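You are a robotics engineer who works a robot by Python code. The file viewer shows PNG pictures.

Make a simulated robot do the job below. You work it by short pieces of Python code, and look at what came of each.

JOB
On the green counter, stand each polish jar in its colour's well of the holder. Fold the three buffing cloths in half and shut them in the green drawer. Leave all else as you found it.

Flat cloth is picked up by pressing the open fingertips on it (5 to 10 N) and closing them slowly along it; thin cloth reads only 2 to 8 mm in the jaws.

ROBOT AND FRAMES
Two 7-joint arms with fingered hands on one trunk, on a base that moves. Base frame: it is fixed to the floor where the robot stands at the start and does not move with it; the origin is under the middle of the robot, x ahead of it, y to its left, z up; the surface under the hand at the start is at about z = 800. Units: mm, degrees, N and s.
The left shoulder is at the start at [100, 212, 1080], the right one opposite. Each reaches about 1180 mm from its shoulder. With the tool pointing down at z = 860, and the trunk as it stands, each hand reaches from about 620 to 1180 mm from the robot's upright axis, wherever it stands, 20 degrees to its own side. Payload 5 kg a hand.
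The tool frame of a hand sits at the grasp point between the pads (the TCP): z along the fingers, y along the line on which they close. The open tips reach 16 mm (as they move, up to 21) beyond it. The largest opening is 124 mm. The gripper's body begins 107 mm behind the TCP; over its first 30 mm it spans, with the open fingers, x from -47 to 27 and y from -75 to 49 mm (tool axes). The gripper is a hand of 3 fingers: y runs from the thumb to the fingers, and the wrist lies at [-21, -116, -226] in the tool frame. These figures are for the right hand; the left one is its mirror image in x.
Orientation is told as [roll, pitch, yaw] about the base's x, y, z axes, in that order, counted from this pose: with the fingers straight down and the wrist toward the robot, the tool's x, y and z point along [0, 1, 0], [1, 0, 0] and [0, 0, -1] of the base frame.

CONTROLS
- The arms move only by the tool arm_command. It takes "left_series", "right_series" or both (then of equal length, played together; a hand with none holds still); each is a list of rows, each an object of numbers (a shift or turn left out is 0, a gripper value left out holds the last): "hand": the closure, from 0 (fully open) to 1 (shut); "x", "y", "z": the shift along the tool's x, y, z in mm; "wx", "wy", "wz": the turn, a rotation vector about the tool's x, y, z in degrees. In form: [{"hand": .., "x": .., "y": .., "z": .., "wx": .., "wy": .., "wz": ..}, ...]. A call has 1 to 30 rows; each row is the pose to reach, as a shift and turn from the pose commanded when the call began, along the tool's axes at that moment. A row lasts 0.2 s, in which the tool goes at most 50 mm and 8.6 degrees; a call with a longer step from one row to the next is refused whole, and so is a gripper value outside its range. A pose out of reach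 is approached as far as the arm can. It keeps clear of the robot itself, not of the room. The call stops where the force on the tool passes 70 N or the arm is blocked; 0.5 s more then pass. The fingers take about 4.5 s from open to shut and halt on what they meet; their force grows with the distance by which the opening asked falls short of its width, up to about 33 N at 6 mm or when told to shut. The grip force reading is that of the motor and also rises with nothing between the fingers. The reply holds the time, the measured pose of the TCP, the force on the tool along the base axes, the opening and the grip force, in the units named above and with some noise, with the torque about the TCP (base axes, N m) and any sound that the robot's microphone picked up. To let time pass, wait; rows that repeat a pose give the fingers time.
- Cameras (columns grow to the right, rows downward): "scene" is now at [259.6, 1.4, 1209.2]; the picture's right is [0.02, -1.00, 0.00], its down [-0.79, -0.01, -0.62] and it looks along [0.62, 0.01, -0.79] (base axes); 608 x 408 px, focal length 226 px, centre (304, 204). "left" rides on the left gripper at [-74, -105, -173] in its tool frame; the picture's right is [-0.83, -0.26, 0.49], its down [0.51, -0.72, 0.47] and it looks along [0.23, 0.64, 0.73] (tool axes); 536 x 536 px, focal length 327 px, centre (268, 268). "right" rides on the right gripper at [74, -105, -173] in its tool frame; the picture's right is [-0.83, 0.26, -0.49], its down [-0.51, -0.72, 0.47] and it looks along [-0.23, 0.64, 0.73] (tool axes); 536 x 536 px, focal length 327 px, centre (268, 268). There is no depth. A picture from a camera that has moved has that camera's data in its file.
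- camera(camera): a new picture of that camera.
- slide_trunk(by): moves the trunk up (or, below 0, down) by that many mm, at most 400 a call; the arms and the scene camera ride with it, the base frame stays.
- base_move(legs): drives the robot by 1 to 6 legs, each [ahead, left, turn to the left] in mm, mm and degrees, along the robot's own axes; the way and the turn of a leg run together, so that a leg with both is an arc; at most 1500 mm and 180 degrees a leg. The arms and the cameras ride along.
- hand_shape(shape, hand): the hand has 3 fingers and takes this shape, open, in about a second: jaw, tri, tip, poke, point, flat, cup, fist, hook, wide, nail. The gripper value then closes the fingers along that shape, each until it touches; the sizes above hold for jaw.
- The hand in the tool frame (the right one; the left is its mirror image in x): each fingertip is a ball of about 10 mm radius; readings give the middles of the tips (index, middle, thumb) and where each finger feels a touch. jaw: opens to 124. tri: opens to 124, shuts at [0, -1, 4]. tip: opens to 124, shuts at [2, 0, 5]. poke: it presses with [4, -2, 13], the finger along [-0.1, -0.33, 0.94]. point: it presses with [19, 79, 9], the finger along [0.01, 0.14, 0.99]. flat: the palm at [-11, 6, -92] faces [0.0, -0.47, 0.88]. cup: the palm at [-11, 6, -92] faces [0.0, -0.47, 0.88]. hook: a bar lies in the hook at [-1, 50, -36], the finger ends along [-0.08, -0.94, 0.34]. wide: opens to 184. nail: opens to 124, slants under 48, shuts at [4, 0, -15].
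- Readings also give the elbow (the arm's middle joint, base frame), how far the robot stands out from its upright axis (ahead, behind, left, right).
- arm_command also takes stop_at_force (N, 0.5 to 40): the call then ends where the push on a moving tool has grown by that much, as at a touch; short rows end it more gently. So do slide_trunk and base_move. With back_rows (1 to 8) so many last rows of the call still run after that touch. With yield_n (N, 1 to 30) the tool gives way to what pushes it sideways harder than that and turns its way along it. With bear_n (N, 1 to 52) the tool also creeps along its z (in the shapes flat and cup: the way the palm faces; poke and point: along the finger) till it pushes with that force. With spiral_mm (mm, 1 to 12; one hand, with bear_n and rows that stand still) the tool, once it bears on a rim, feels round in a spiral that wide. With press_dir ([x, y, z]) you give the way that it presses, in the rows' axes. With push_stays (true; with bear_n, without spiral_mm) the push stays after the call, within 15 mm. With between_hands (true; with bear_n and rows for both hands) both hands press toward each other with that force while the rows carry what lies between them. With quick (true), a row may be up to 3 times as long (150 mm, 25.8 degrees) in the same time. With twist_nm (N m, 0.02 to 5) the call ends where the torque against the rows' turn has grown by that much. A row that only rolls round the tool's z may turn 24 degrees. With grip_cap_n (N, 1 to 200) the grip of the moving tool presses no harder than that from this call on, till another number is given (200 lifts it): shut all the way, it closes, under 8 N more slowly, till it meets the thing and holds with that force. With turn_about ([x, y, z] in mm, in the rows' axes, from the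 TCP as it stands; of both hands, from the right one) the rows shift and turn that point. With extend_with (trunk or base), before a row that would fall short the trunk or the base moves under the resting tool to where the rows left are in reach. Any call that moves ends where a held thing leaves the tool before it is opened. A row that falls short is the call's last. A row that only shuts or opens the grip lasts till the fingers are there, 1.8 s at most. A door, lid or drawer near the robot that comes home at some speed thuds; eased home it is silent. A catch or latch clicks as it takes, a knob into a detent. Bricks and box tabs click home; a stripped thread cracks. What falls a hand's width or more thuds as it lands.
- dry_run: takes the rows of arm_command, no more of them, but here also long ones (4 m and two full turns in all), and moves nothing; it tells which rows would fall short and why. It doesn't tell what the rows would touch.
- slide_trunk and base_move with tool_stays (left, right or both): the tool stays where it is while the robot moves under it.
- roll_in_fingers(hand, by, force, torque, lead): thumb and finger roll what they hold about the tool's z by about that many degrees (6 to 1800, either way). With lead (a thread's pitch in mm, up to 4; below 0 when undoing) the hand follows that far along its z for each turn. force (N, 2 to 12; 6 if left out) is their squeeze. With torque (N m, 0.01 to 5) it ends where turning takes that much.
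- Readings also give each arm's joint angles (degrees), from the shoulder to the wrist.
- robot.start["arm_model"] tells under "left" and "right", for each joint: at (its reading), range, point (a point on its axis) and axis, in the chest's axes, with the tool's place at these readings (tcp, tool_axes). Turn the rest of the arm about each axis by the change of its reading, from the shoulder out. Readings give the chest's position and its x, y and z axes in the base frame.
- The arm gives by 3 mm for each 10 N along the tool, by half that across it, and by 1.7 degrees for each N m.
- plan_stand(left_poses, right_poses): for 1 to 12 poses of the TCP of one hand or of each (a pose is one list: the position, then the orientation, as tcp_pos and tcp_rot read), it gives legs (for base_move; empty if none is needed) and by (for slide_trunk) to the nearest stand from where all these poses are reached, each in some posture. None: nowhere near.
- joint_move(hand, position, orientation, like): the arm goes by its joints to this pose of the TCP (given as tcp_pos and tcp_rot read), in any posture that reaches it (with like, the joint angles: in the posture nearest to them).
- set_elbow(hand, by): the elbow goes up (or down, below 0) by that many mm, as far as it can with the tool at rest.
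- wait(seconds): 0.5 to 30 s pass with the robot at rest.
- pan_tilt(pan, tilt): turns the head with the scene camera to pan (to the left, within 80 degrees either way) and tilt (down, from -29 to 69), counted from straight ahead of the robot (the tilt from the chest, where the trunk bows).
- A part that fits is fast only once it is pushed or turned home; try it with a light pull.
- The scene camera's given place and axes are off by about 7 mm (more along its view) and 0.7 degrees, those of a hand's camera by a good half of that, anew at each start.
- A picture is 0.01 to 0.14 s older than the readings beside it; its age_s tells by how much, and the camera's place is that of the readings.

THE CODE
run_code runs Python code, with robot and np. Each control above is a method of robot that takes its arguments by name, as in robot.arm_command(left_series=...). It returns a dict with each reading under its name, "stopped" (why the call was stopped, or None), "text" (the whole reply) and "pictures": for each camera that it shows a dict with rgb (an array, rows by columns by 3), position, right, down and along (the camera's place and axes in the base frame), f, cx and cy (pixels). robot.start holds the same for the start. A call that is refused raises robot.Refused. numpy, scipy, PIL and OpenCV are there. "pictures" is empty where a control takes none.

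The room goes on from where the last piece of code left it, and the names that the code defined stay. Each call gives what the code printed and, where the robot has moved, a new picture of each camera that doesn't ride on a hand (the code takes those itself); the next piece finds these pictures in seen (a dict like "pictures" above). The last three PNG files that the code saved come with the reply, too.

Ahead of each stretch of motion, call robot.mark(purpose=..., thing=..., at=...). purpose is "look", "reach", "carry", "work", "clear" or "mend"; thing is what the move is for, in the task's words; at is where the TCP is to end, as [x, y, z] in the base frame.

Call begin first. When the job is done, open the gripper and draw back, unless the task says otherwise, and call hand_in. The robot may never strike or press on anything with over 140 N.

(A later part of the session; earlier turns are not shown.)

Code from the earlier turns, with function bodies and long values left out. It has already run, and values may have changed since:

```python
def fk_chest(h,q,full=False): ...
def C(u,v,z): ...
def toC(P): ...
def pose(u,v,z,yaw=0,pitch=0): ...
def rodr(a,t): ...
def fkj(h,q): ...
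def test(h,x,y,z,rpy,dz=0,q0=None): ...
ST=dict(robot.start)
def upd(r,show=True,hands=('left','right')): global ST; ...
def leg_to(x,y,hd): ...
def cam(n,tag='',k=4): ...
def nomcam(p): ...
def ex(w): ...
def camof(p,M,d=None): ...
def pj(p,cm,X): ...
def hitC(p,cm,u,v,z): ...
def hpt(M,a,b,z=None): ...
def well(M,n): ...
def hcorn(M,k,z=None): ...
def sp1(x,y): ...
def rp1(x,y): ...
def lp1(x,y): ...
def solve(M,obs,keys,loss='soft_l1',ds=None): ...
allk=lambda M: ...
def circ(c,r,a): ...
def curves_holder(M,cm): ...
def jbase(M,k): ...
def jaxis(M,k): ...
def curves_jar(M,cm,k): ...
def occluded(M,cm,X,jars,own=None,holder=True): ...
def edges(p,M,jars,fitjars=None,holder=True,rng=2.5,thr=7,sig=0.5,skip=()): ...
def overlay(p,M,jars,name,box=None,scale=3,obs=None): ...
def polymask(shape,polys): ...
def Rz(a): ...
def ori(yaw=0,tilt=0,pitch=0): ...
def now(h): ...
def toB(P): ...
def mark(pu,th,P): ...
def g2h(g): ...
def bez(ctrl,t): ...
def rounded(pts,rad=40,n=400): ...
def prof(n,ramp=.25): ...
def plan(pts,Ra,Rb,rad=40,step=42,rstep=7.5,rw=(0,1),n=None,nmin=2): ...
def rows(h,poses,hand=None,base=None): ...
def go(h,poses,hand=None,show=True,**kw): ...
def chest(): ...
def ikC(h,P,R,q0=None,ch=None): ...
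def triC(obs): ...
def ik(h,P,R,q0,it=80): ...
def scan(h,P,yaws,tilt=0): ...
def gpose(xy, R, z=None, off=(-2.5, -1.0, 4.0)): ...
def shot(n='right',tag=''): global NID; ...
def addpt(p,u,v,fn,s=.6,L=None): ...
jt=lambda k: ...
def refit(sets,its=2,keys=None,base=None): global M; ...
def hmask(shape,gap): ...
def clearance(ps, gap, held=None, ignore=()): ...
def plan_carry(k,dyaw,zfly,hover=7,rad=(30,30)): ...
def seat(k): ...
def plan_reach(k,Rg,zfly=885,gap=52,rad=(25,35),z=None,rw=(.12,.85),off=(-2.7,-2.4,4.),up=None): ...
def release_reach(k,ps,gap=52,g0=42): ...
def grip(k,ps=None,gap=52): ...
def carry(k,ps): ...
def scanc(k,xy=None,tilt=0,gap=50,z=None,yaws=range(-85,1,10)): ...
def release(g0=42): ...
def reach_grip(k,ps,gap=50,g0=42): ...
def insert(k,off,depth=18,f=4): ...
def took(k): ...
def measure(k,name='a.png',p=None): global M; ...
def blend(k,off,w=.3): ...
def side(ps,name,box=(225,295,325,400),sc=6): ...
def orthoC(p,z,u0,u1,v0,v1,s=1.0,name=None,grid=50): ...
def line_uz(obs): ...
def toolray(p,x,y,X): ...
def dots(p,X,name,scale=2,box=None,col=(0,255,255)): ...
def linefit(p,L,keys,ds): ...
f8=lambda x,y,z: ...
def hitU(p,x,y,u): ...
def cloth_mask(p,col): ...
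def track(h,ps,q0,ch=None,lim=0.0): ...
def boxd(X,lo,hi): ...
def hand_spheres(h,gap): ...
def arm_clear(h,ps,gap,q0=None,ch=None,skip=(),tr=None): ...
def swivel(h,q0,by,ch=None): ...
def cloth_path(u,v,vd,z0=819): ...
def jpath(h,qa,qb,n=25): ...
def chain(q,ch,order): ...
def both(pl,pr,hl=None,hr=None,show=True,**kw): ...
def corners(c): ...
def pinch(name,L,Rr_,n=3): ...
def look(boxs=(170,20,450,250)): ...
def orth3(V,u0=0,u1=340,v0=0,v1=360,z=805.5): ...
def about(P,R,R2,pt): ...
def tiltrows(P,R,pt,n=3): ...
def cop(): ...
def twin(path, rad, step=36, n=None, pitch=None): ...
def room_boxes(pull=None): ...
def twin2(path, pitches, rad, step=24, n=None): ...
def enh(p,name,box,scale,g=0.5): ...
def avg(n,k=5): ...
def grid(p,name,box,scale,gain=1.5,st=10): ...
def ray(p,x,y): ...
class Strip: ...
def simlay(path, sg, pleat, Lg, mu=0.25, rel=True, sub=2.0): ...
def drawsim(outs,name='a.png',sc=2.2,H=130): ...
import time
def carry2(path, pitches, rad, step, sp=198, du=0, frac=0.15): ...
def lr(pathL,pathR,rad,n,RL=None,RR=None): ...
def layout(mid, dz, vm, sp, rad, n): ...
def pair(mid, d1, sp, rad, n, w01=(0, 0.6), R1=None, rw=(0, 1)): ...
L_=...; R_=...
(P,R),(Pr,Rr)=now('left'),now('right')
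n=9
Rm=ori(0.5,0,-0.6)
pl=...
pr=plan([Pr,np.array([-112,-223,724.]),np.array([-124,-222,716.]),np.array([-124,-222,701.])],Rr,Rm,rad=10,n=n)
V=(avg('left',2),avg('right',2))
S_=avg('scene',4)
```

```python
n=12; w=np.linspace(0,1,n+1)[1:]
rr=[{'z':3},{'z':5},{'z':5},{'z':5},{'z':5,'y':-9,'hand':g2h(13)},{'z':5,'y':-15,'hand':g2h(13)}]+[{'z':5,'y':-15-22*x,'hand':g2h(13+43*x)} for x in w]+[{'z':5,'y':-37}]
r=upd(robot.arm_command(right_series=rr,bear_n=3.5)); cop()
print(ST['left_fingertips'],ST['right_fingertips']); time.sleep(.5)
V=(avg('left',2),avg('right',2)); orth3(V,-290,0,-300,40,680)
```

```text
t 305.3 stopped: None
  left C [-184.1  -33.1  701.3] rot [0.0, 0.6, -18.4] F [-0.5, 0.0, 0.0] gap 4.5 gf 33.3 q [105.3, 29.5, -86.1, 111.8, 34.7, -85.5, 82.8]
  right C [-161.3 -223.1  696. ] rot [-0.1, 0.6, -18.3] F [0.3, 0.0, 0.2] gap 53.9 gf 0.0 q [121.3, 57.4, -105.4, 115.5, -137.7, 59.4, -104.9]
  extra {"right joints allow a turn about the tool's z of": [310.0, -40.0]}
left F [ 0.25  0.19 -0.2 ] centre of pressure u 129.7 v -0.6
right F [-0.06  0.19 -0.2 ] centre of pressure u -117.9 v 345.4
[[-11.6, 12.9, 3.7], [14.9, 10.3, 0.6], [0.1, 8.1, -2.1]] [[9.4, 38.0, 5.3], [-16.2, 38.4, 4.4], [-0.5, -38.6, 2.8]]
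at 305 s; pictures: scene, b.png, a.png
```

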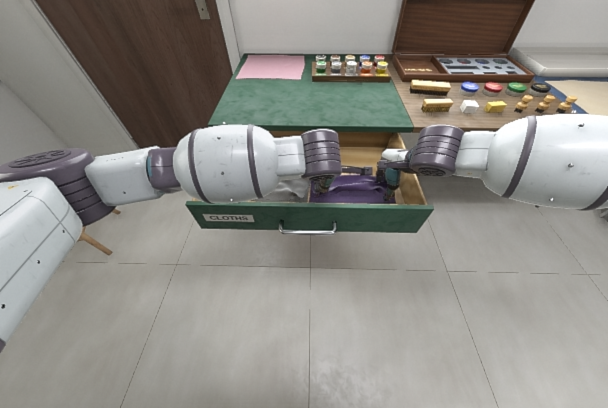

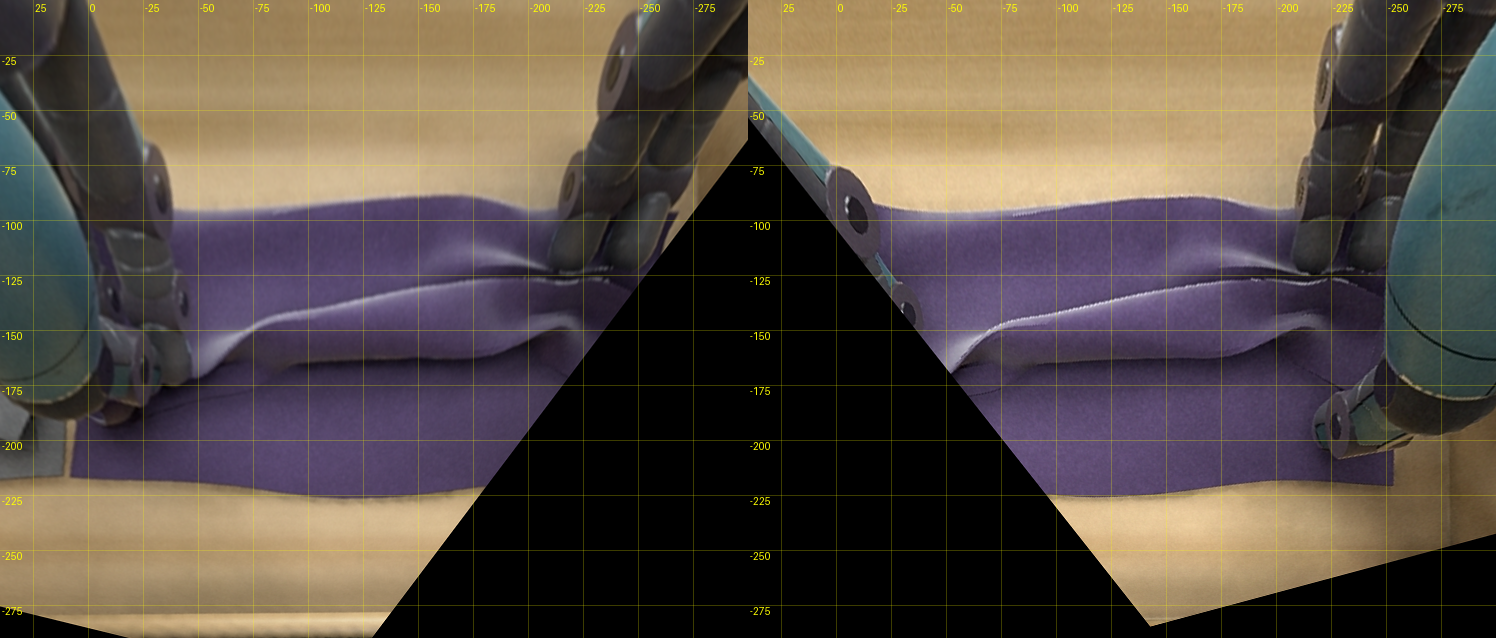

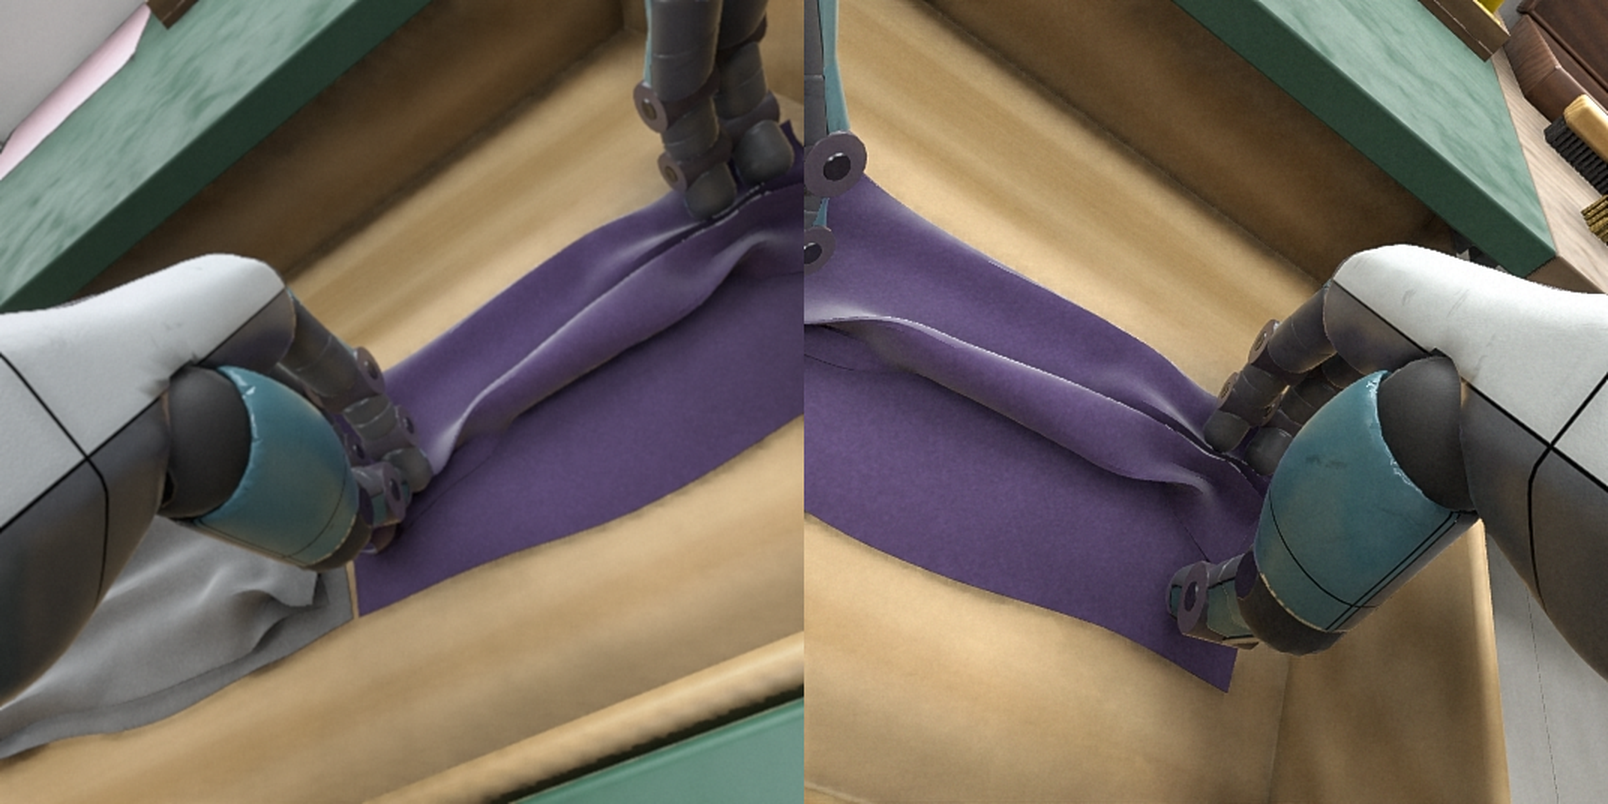

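```python
(P,R),(Pr,Rr)=now('left'),now('right'); n=6; Rm=ori(0.5,0,-0.5)
pl=plan([P,np.array([-186,-32,714.]),np.array([-204,-31,715.]),np.array([-205,-31,704.])],R,R,rad=7,n=n)
pr=plan([Pr,np.array([-158,-225,715.]),np.array([-140,-231,716.]),np.array([-139.5,-231,697.])],Rr,Rm,rad=8,n=n)
print(arm_clear('left',pl,8,skip=('floor',)),arm_clear('right',pr,50,skip=('floor',)))
mark('work','smooth the folded purple buffing cloth',np.array([-160,-231,692.]))
r=both(pl,pr,None,[None,g2h(46),g2h(37),g2h(37),g2h(37),g2h(37)])
T0={h:(np.array(ST[h+'_ft_force']),np.array(ST[h+'_torque'])) for h in('left','right')}
r=upd(robot.arm_command(right_series=[{}]*8,bear_n=5)); cop(); print(ST['right_fingertips'])
V=(avg('left',2),avg('right',2)); orth3(V,-290,0,-300,40,680)
```

```text
{'hand': (np.float64(13.1), 'hand10-panel row5'), 'arm': (np.float64(78.7), 'arm4-panel row0'), 'margin': 27, 'err': 0, 'el': array([-404.,  424.,  934.]), 'q': array([105.,  30., -86., 115.,  34., -87.,  84.])} {'hand': (np.float64(16.4), 'hand8-sideR row5'), 'arm': (np.float64(95.8), 'arm7-panel row5'), 'margin': 27, 'err': 0, 'el': array([-508., -591., 1055.]), 'q': array([ 122.,   57., -105.,  112., -136.,   58., -107.])}
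t 306.9 stopped: None
  left C [-204.5  -31.   703.5] rot [0.0, 0.6, -18.4] F [-0.4, 0.1, 0.2] gap 4.5 gf 32.9 q [104.9, 30.2, -86.4, 114.7, 34.2, -87.1, 84.3]
  right C [-139.3 -230.5  697.4] rot [-0.1, 0.7, -18.3] F [-0.1, -0.1, 0.8] gap 36.0 gf 0.1 q [121.1, 56.6, -104.6, 112.1, -136.0, 57.8, -107.5]
  extra {"left joints allow a turn about the tool's z of": [240.0, -60.0], "right joints allow a turn about the tool's z of": [310.0, -40.0]}
t 308.8 stopped: None
  left C [-204.8  -30.9  704. ] rot [0.0, 0.5, -18.4] F [-0.5, -0.2, 0.0] gap 4.5 gf 33.0 q [104.9, 30.2, -86.4, 114.7, 34.2, -87.1, 84.3]
  right C [-139.3 -230.4  692.9] rot [-0.2, 0.4, -18.3] F [0.0, -0.6, 4.3] gap 37.4 gf 0.1 q [120.5, 56.5, -104.6, 111.9, -136.8, 57.6, -107.1]
  extra {'left_mean force': [-0.62, -0.16, 0.15], 'right_mean force': [0.13, -0.38, 2.44], "right joints allow a turn about the tool's z of": [310.0, -40.0]}
left F [ 0.   -0.32 -0.2 ] centre of pressure u -93.3 v -214.1
right F [ 0.26 -0.44  3.5 ] centre of pressure u 20.6 v 0.2
[[8.9, 28.5, 5.0], [-15.2, 27.2, 5.2], [0.1, -29.3, 2.6]]
at 309 s; pictures: scene, b.png, a.png
```

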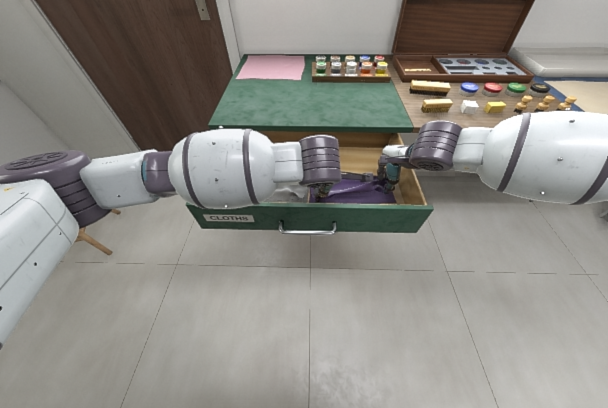

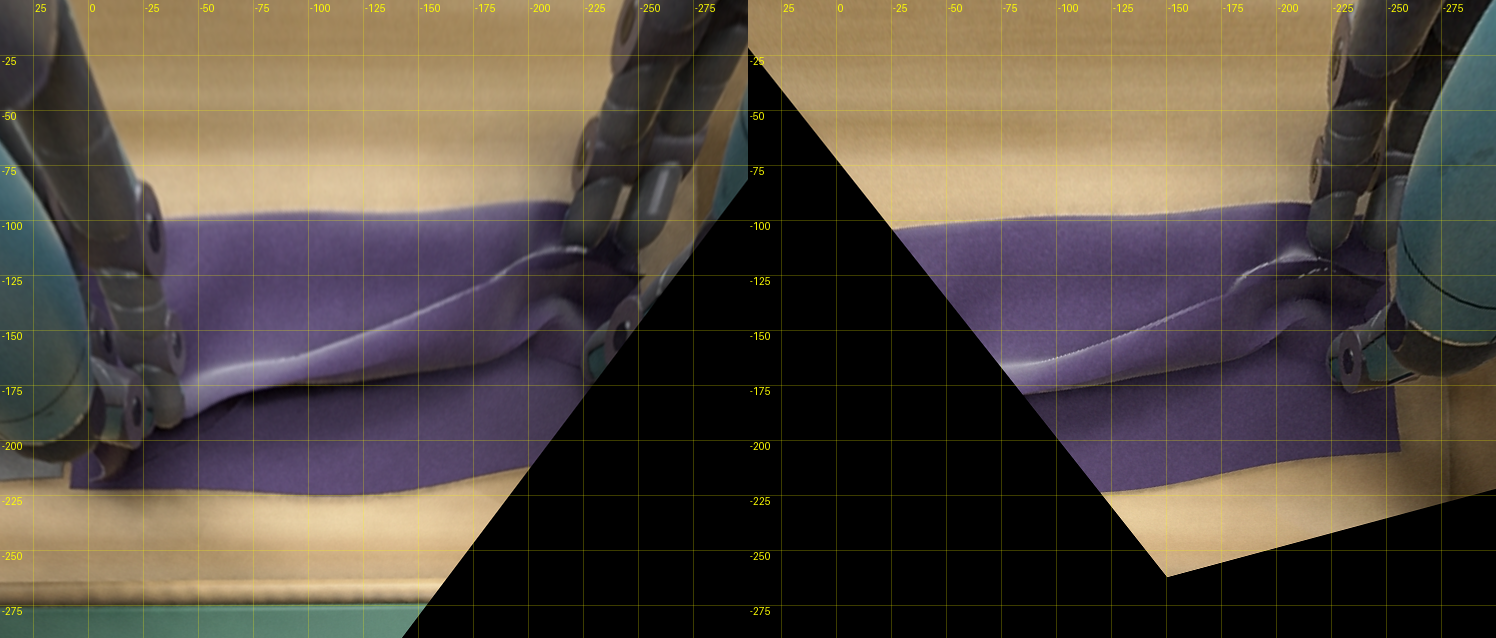

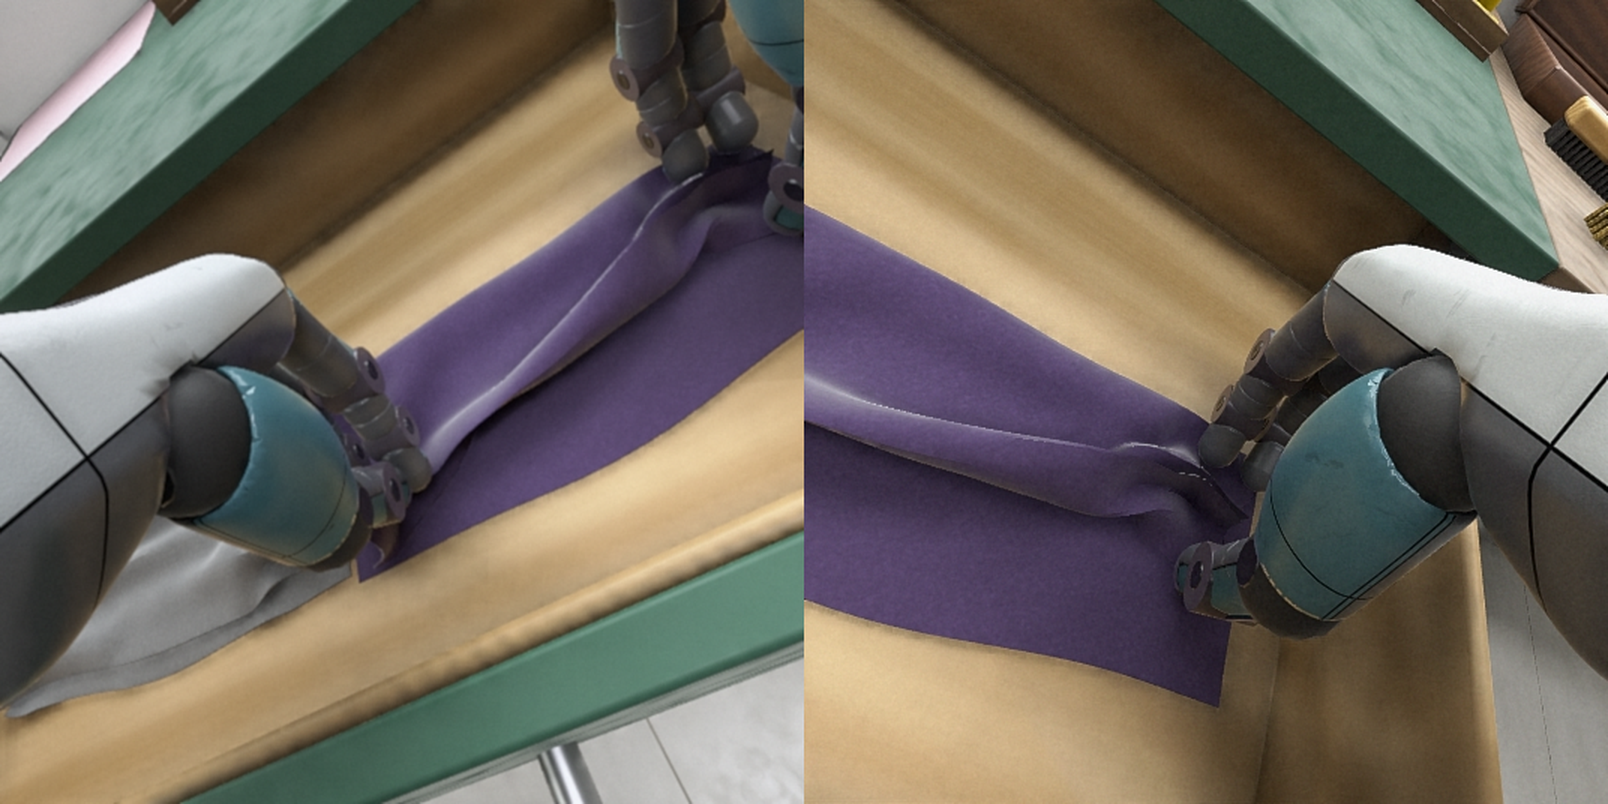

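```python
V=(avg('left',5),avg('right',5))
grid(V[1],'a.png',(150,260,320,480),5,2.2,20); grid(V[0],'c.png',(400,80,536,230),7,2.2,20)
q=dict(V[1]); q['rgb']=np.clip(q['rgb']*2.2,0,255).astype(np.uint8); orthoC(q,680,-230,-70,-290,-130,6,'b.png',10)
P,R=now('right'); print([np.round(P+R@np.array(t)) for t in ST['right_fingertips']])
```

```text
[array([-111., -221.,  688.]), array([-112., -245.,  688.]), array([-169., -231.,  691.])]
at 309 s; pictures: a.png, c.png, b.png
```

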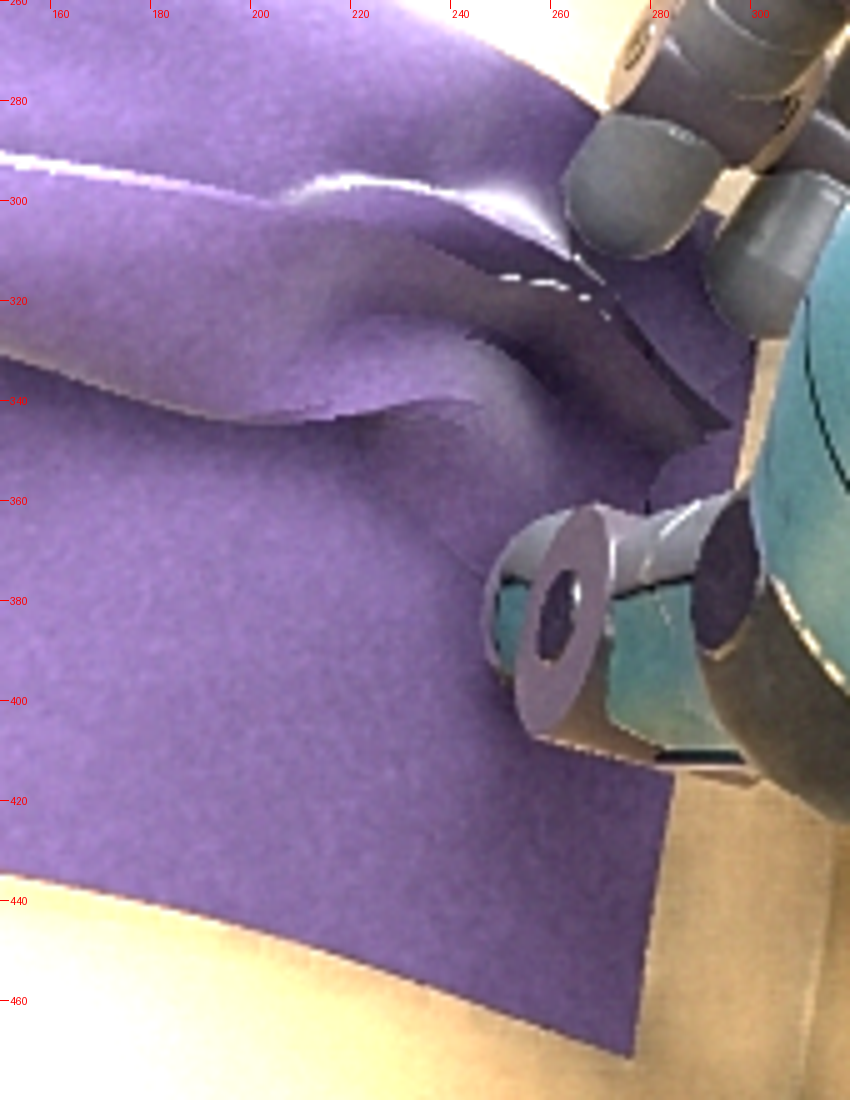

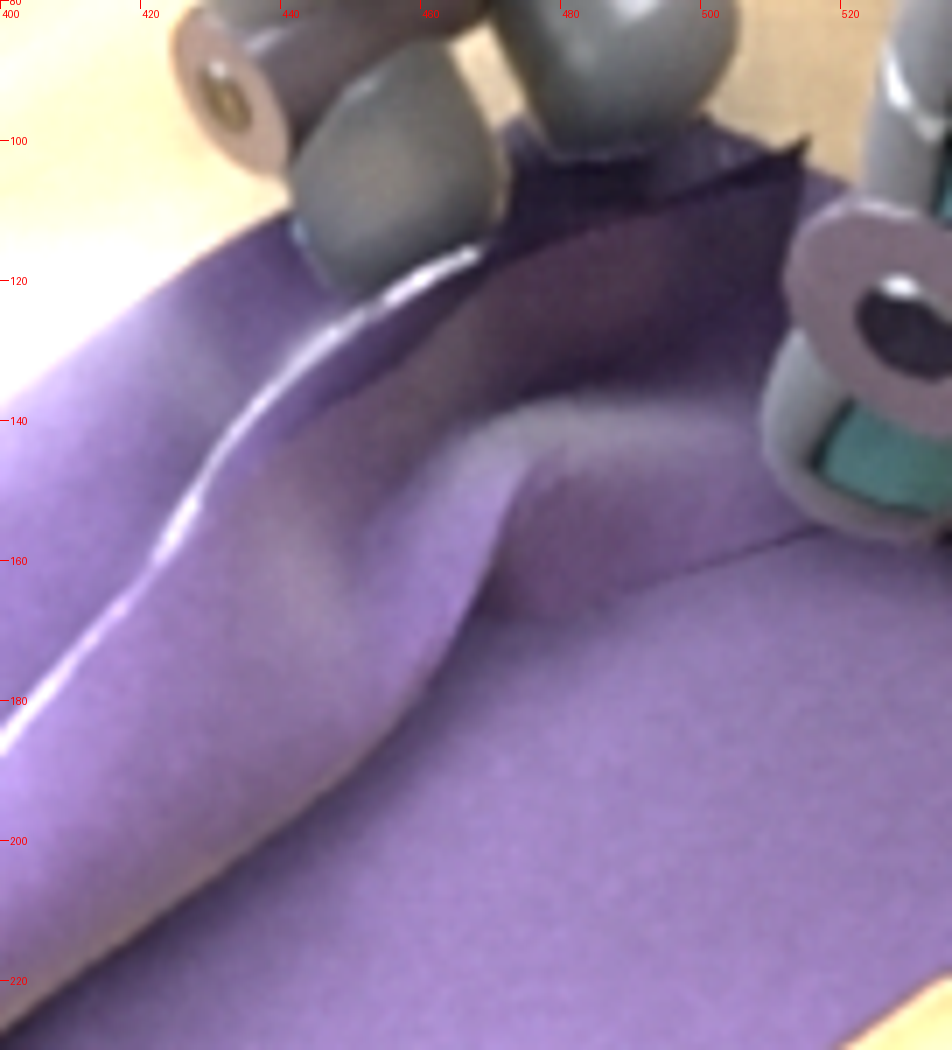

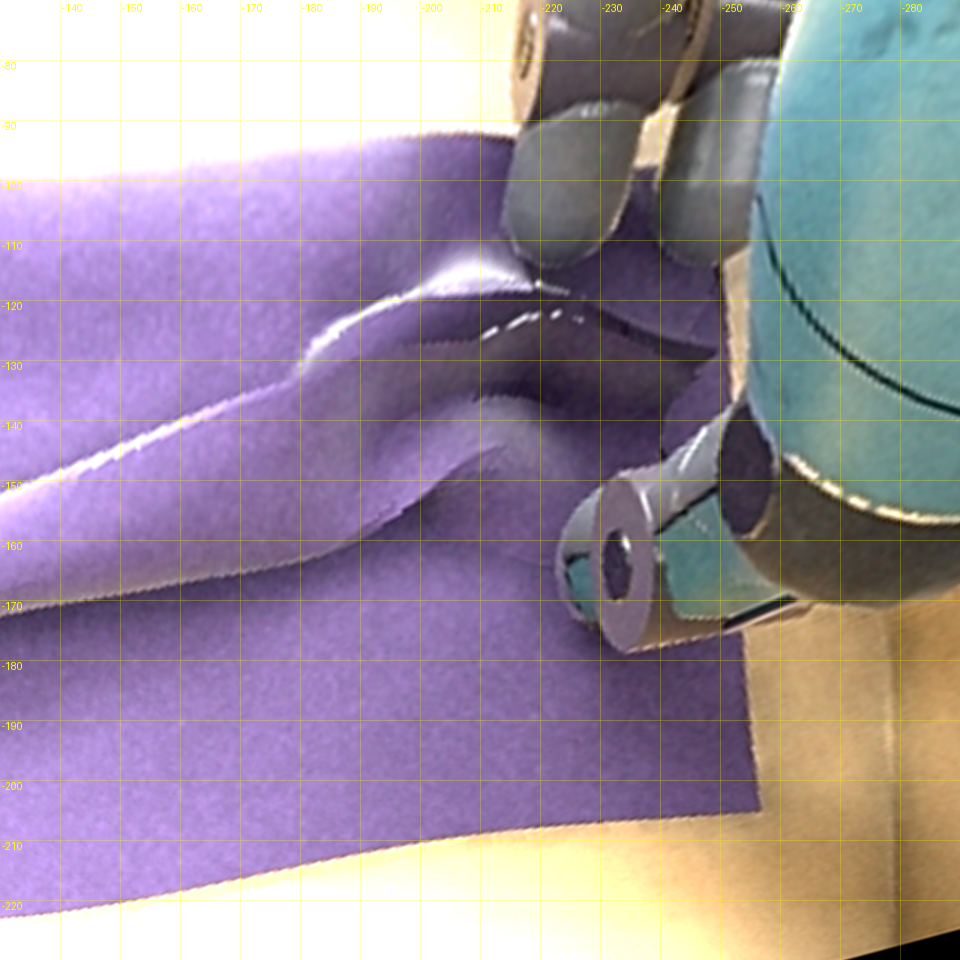

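```python
Pr,Rr=now('right'); Rm=ori(0.5,0,0.2); T=np.array([-133.,-224.5,696.])
r=go('right',[(Pr+[0,0,8],Rr),(T+[-2,-2,7],Rm),(T+[0,0,6],Rm),(T,Rm)],[None,g2h(25),g2h(25),g2h(25)])
T0['right']=(np.array(ST['right_ft_force']),np.array(ST['right_torque']))
r=upd(robot.arm_command(right_series=[{}]*7,bear_n=5.5)); cop(); print(ST['right_fingertips'])
V=(avg('left',3),avg('right',3)); grid(V[0],'c.png',(400,80,536,230),7,2.2,20)
q=dict(V[1]); q['rgb']=np.clip(q['rgb']*2.2,0,255).astype(np.uint8); orthoC(q,680,-230,-70,-290,-130,6,'b.png',10)
```

```text
t 310.1 stopped: None
  right C [-133.  -224.7  693.9] rot [-0.2, 0.0, -18.2] F [0.1, 0.0, 0.3] gap 22.4 gf 0.1 q [120.3, 55.7, -104.1, 111.4, -137.2, 57.8, -106.9]
  extra {"right joints allow a turn about the tool's z of": [310.0, -40.0]}
t 311.7 stopped: None
  left C [-204.8  -30.8  704.2] rot [0.0, 0.5, -18.4] F [-0.6, -0.1, 0.0] gap 4.5 gf 32.3 q [104.9, 30.2, -86.4, 114.7, 34.2, -87.1, 84.3]
  right C [-133.  -224.4  692.6] rot [-0.2, -0.2, -18.3] F [-0.9, -0.6, 5.7] gap 24.8 gf 0.1 q [120.0, 55.7, -104.1, 111.3, -137.6, 57.7, -106.7]
  extra {'left_mean force': [-0.56, -0.13, 0.04], 'right_mean force': [-0.4, -0.48, 4.47], "right joints allow a turn about the tool's z of": [310.0, -40.0]}
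left F [-0.12 -0.25 -0.2 ] centre of pressure u -229.8 v -147.1
right F [-0.75 -0.89  5.4 ] centre of pressure u 10.9 v 5.5
[[8.3, 22.5, 5.5], [-15.5, 21.8, 6.3], [0.6, -23.3, 2.6]]
at 312 s; pictures: scene, c.png, b.png
```

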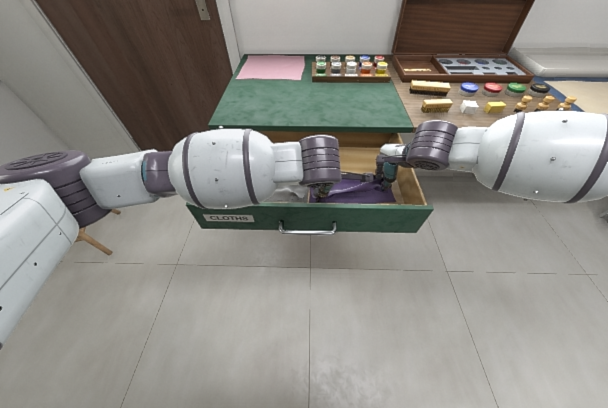

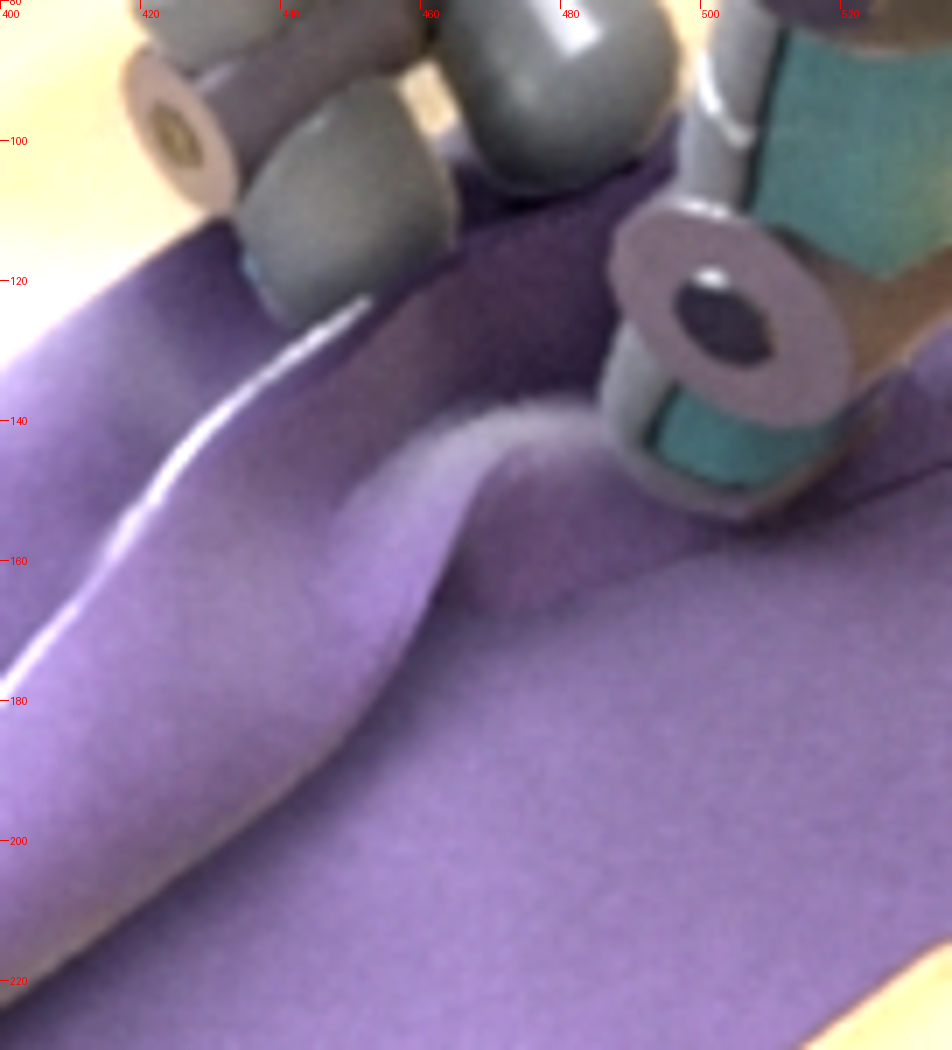

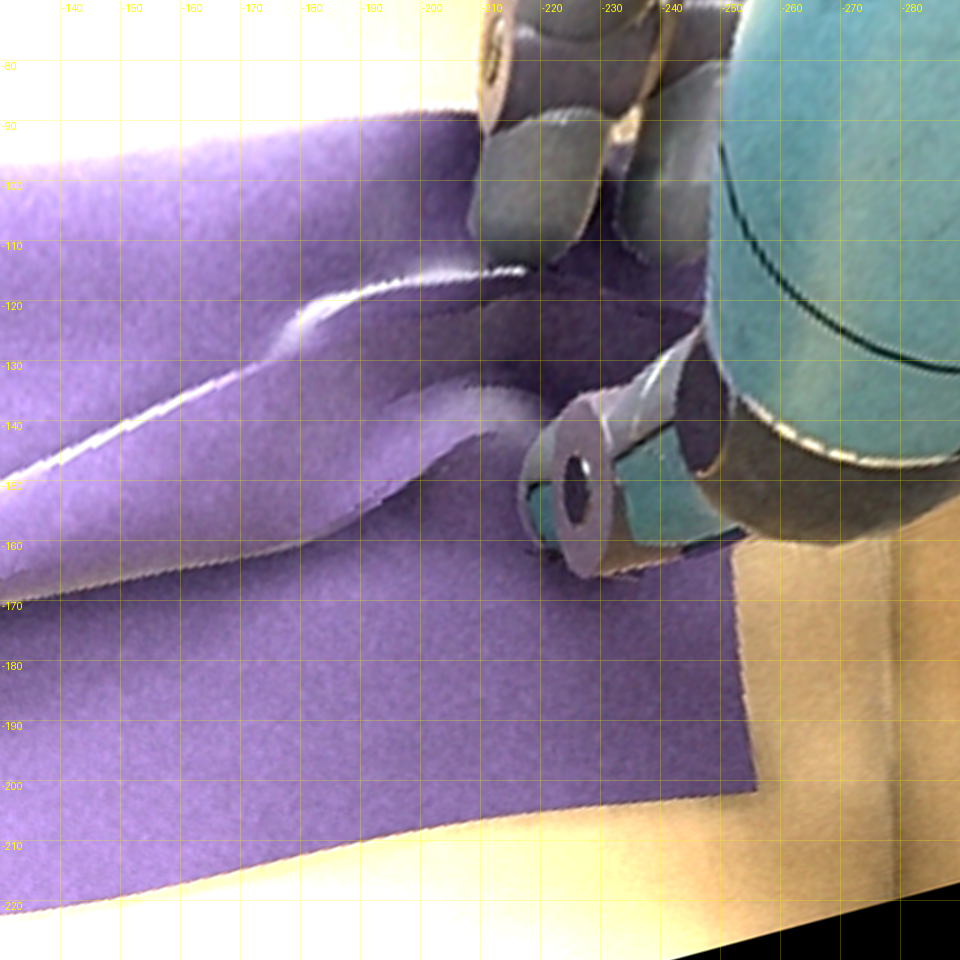

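```python
n=10; w=np.linspace(0,1,n+1)[1:]
rr=[{'wx':-.5}]+[{'wx':-.5,'y':-28*x,'hand':g2h(25+42*x)} for x in w]+[{'wx':-.5,'y':-28}]
r=upd(robot.arm_command(right_series=rr,bear_n=5.5)); cop()
print(ST['right_fingertips']); time.sleep(.8)
V=(avg('left',3),avg('right',3)); V=tuple(dict(p,rgb=np.clip(p['rgb']*1.5,0,255).astype(np.uint8)) for p in V); orth3(V,-290,0,-300,40,680)
```

```text
t 314.7 stopped: None
  left C [-204.4  -30.9  703.7] rot [0.0, 0.6, -18.4] F [-0.6, 0.0, -0.2] gap 4.5 gf 32.9 q [104.9, 30.2, -86.4, 114.7, 34.2, -87.1, 84.3]
  right C [-160.2 -225.1  690.1] rot [0.1, -0.8, -18.5] F [0.9, -0.4, 2.1] gap 43.8 gf 8.7 q [118.9, 58.0, -103.8, 115.7, -140.8, 59.1, -104.0]
  extra {"right joints allow a turn about the tool's z of": [310.0, -40.0]}
left F [-0.16 -0.16 -0.4 ] centre of pressure u -139.8 v -78.1
right F [ 0.89 -0.12  1.8 ] centre of pressure u -0.3 v -2.5
[[8.2, 22.0, 2.5], [-15.5, 32.9, 3.5], [2.3, -15.2, -1.0]]
at 315 s; pictures: scene, b.png, a.png
```

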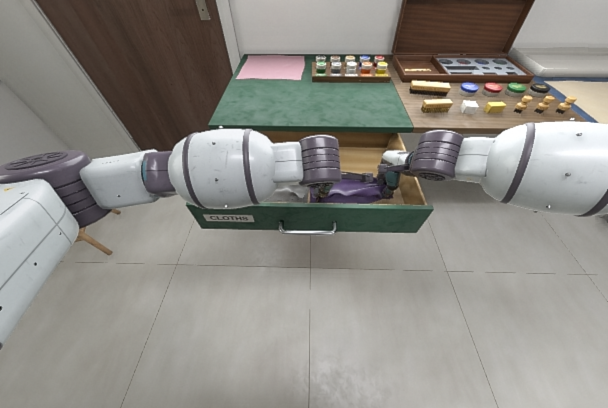

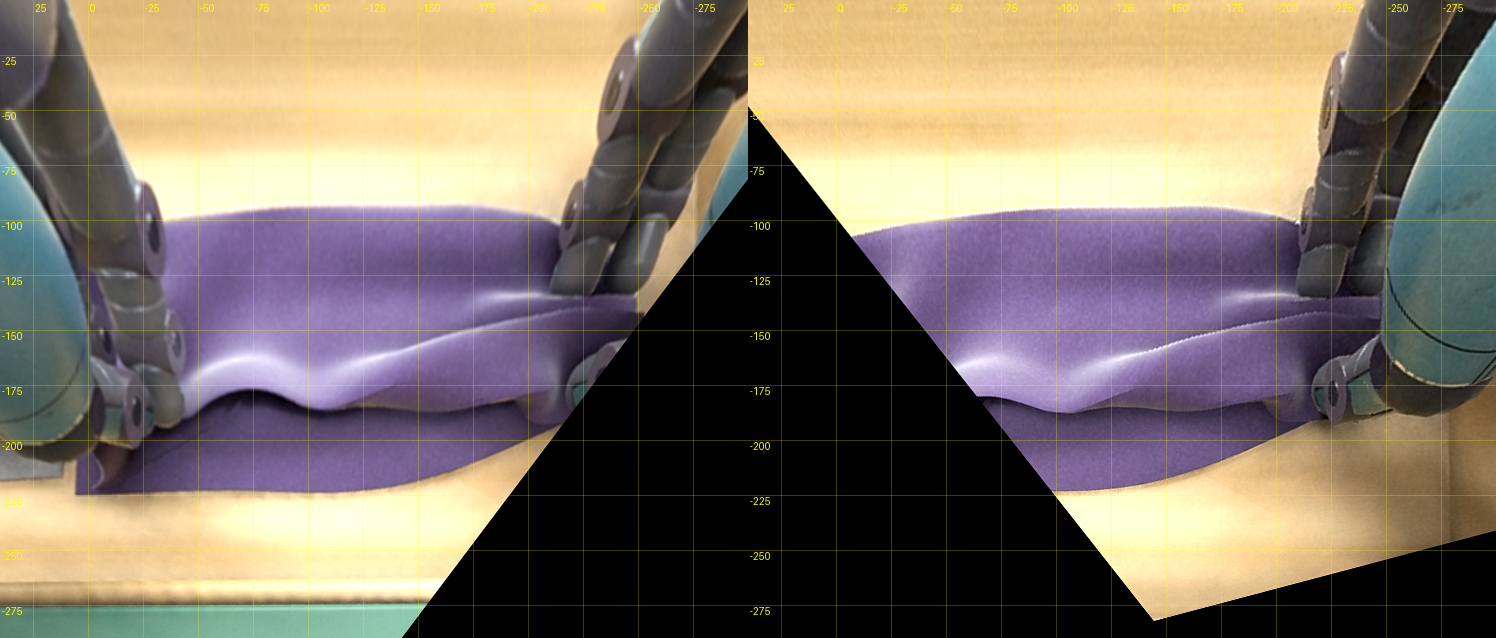

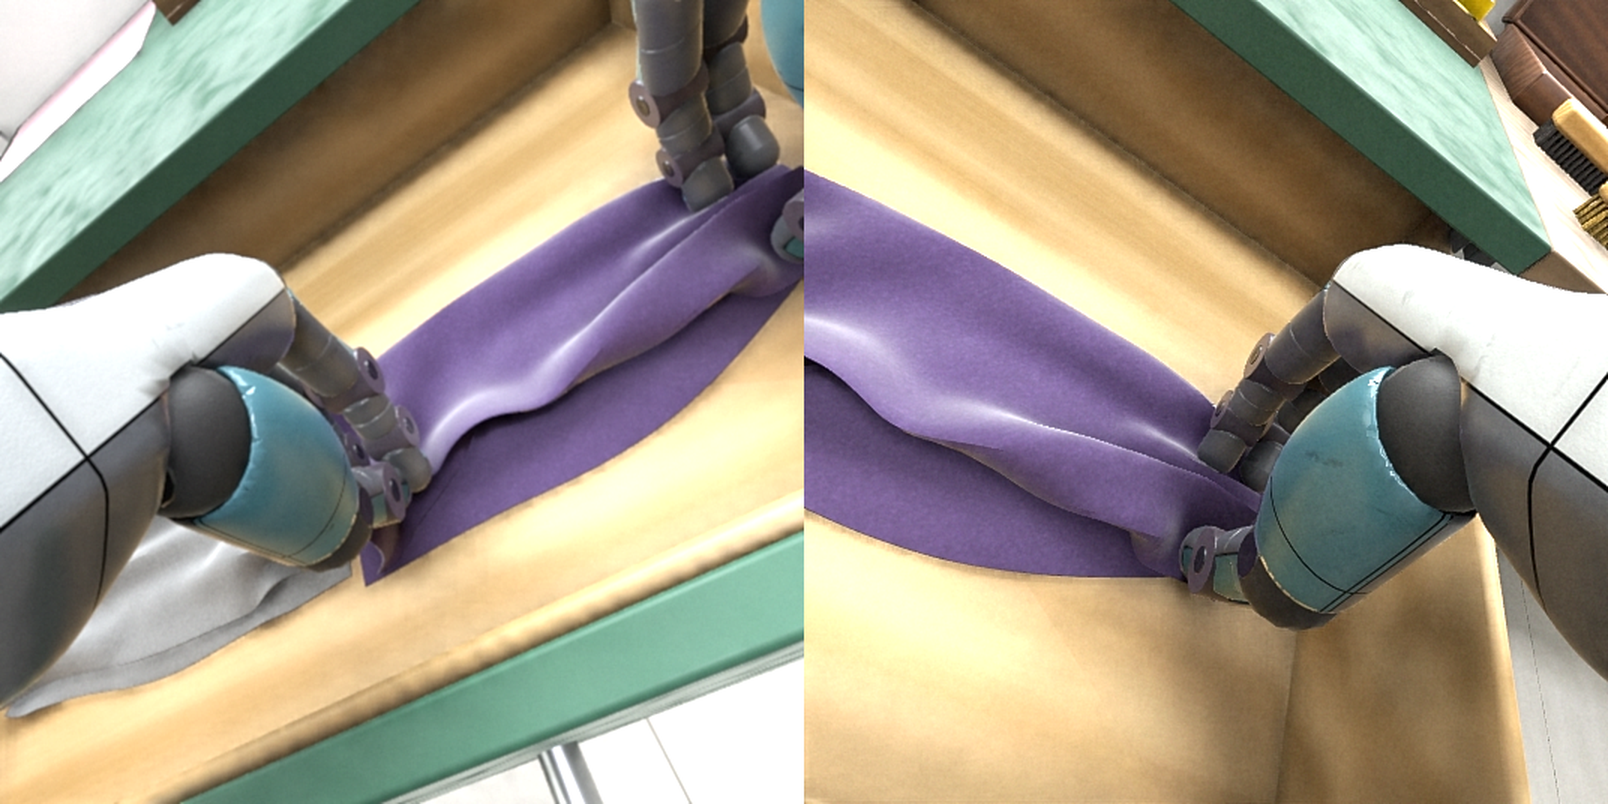

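```python
Pr,Rr=now('right')
r=go('right',[(Pr+[0,0,z],Rr) for z in (2,4,6,9,16,28,36)])
print(ST['right_fingertips']); time.sleep(.5)
def br(V,g=1.5): return tuple(dict(p,rgb=np.clip(p['rgb']*g,0,255).astype(np.uint8)) for p in V)
V=br((avg('left',3),avg('right',3))); orth3(V,-290,0,-300,40,681); grid(V[1],'c.png',(0,150,340,480),3.2,1.2,20)
```

```text
t 317.3 stopped: None
  right C [-160.5 -224.6  724.8] rot [0.0, -0.8, -18.5] F [0.1, -0.5, 0.4] gap 65.1 gf 0.0 q [121.1, 58.8, -102.2, 117.3, -137.3, 61.2, -106.1]
  extra {"right joints allow a turn about the tool's z of": [310.0, -40.0]}
[[8.1, 43.4, 5.6], [-14.2, 42.6, 5.1], [0.3, -44.1, 3.6]]
at 317 s; pictures: scene, b.png, a.png, c.png
```

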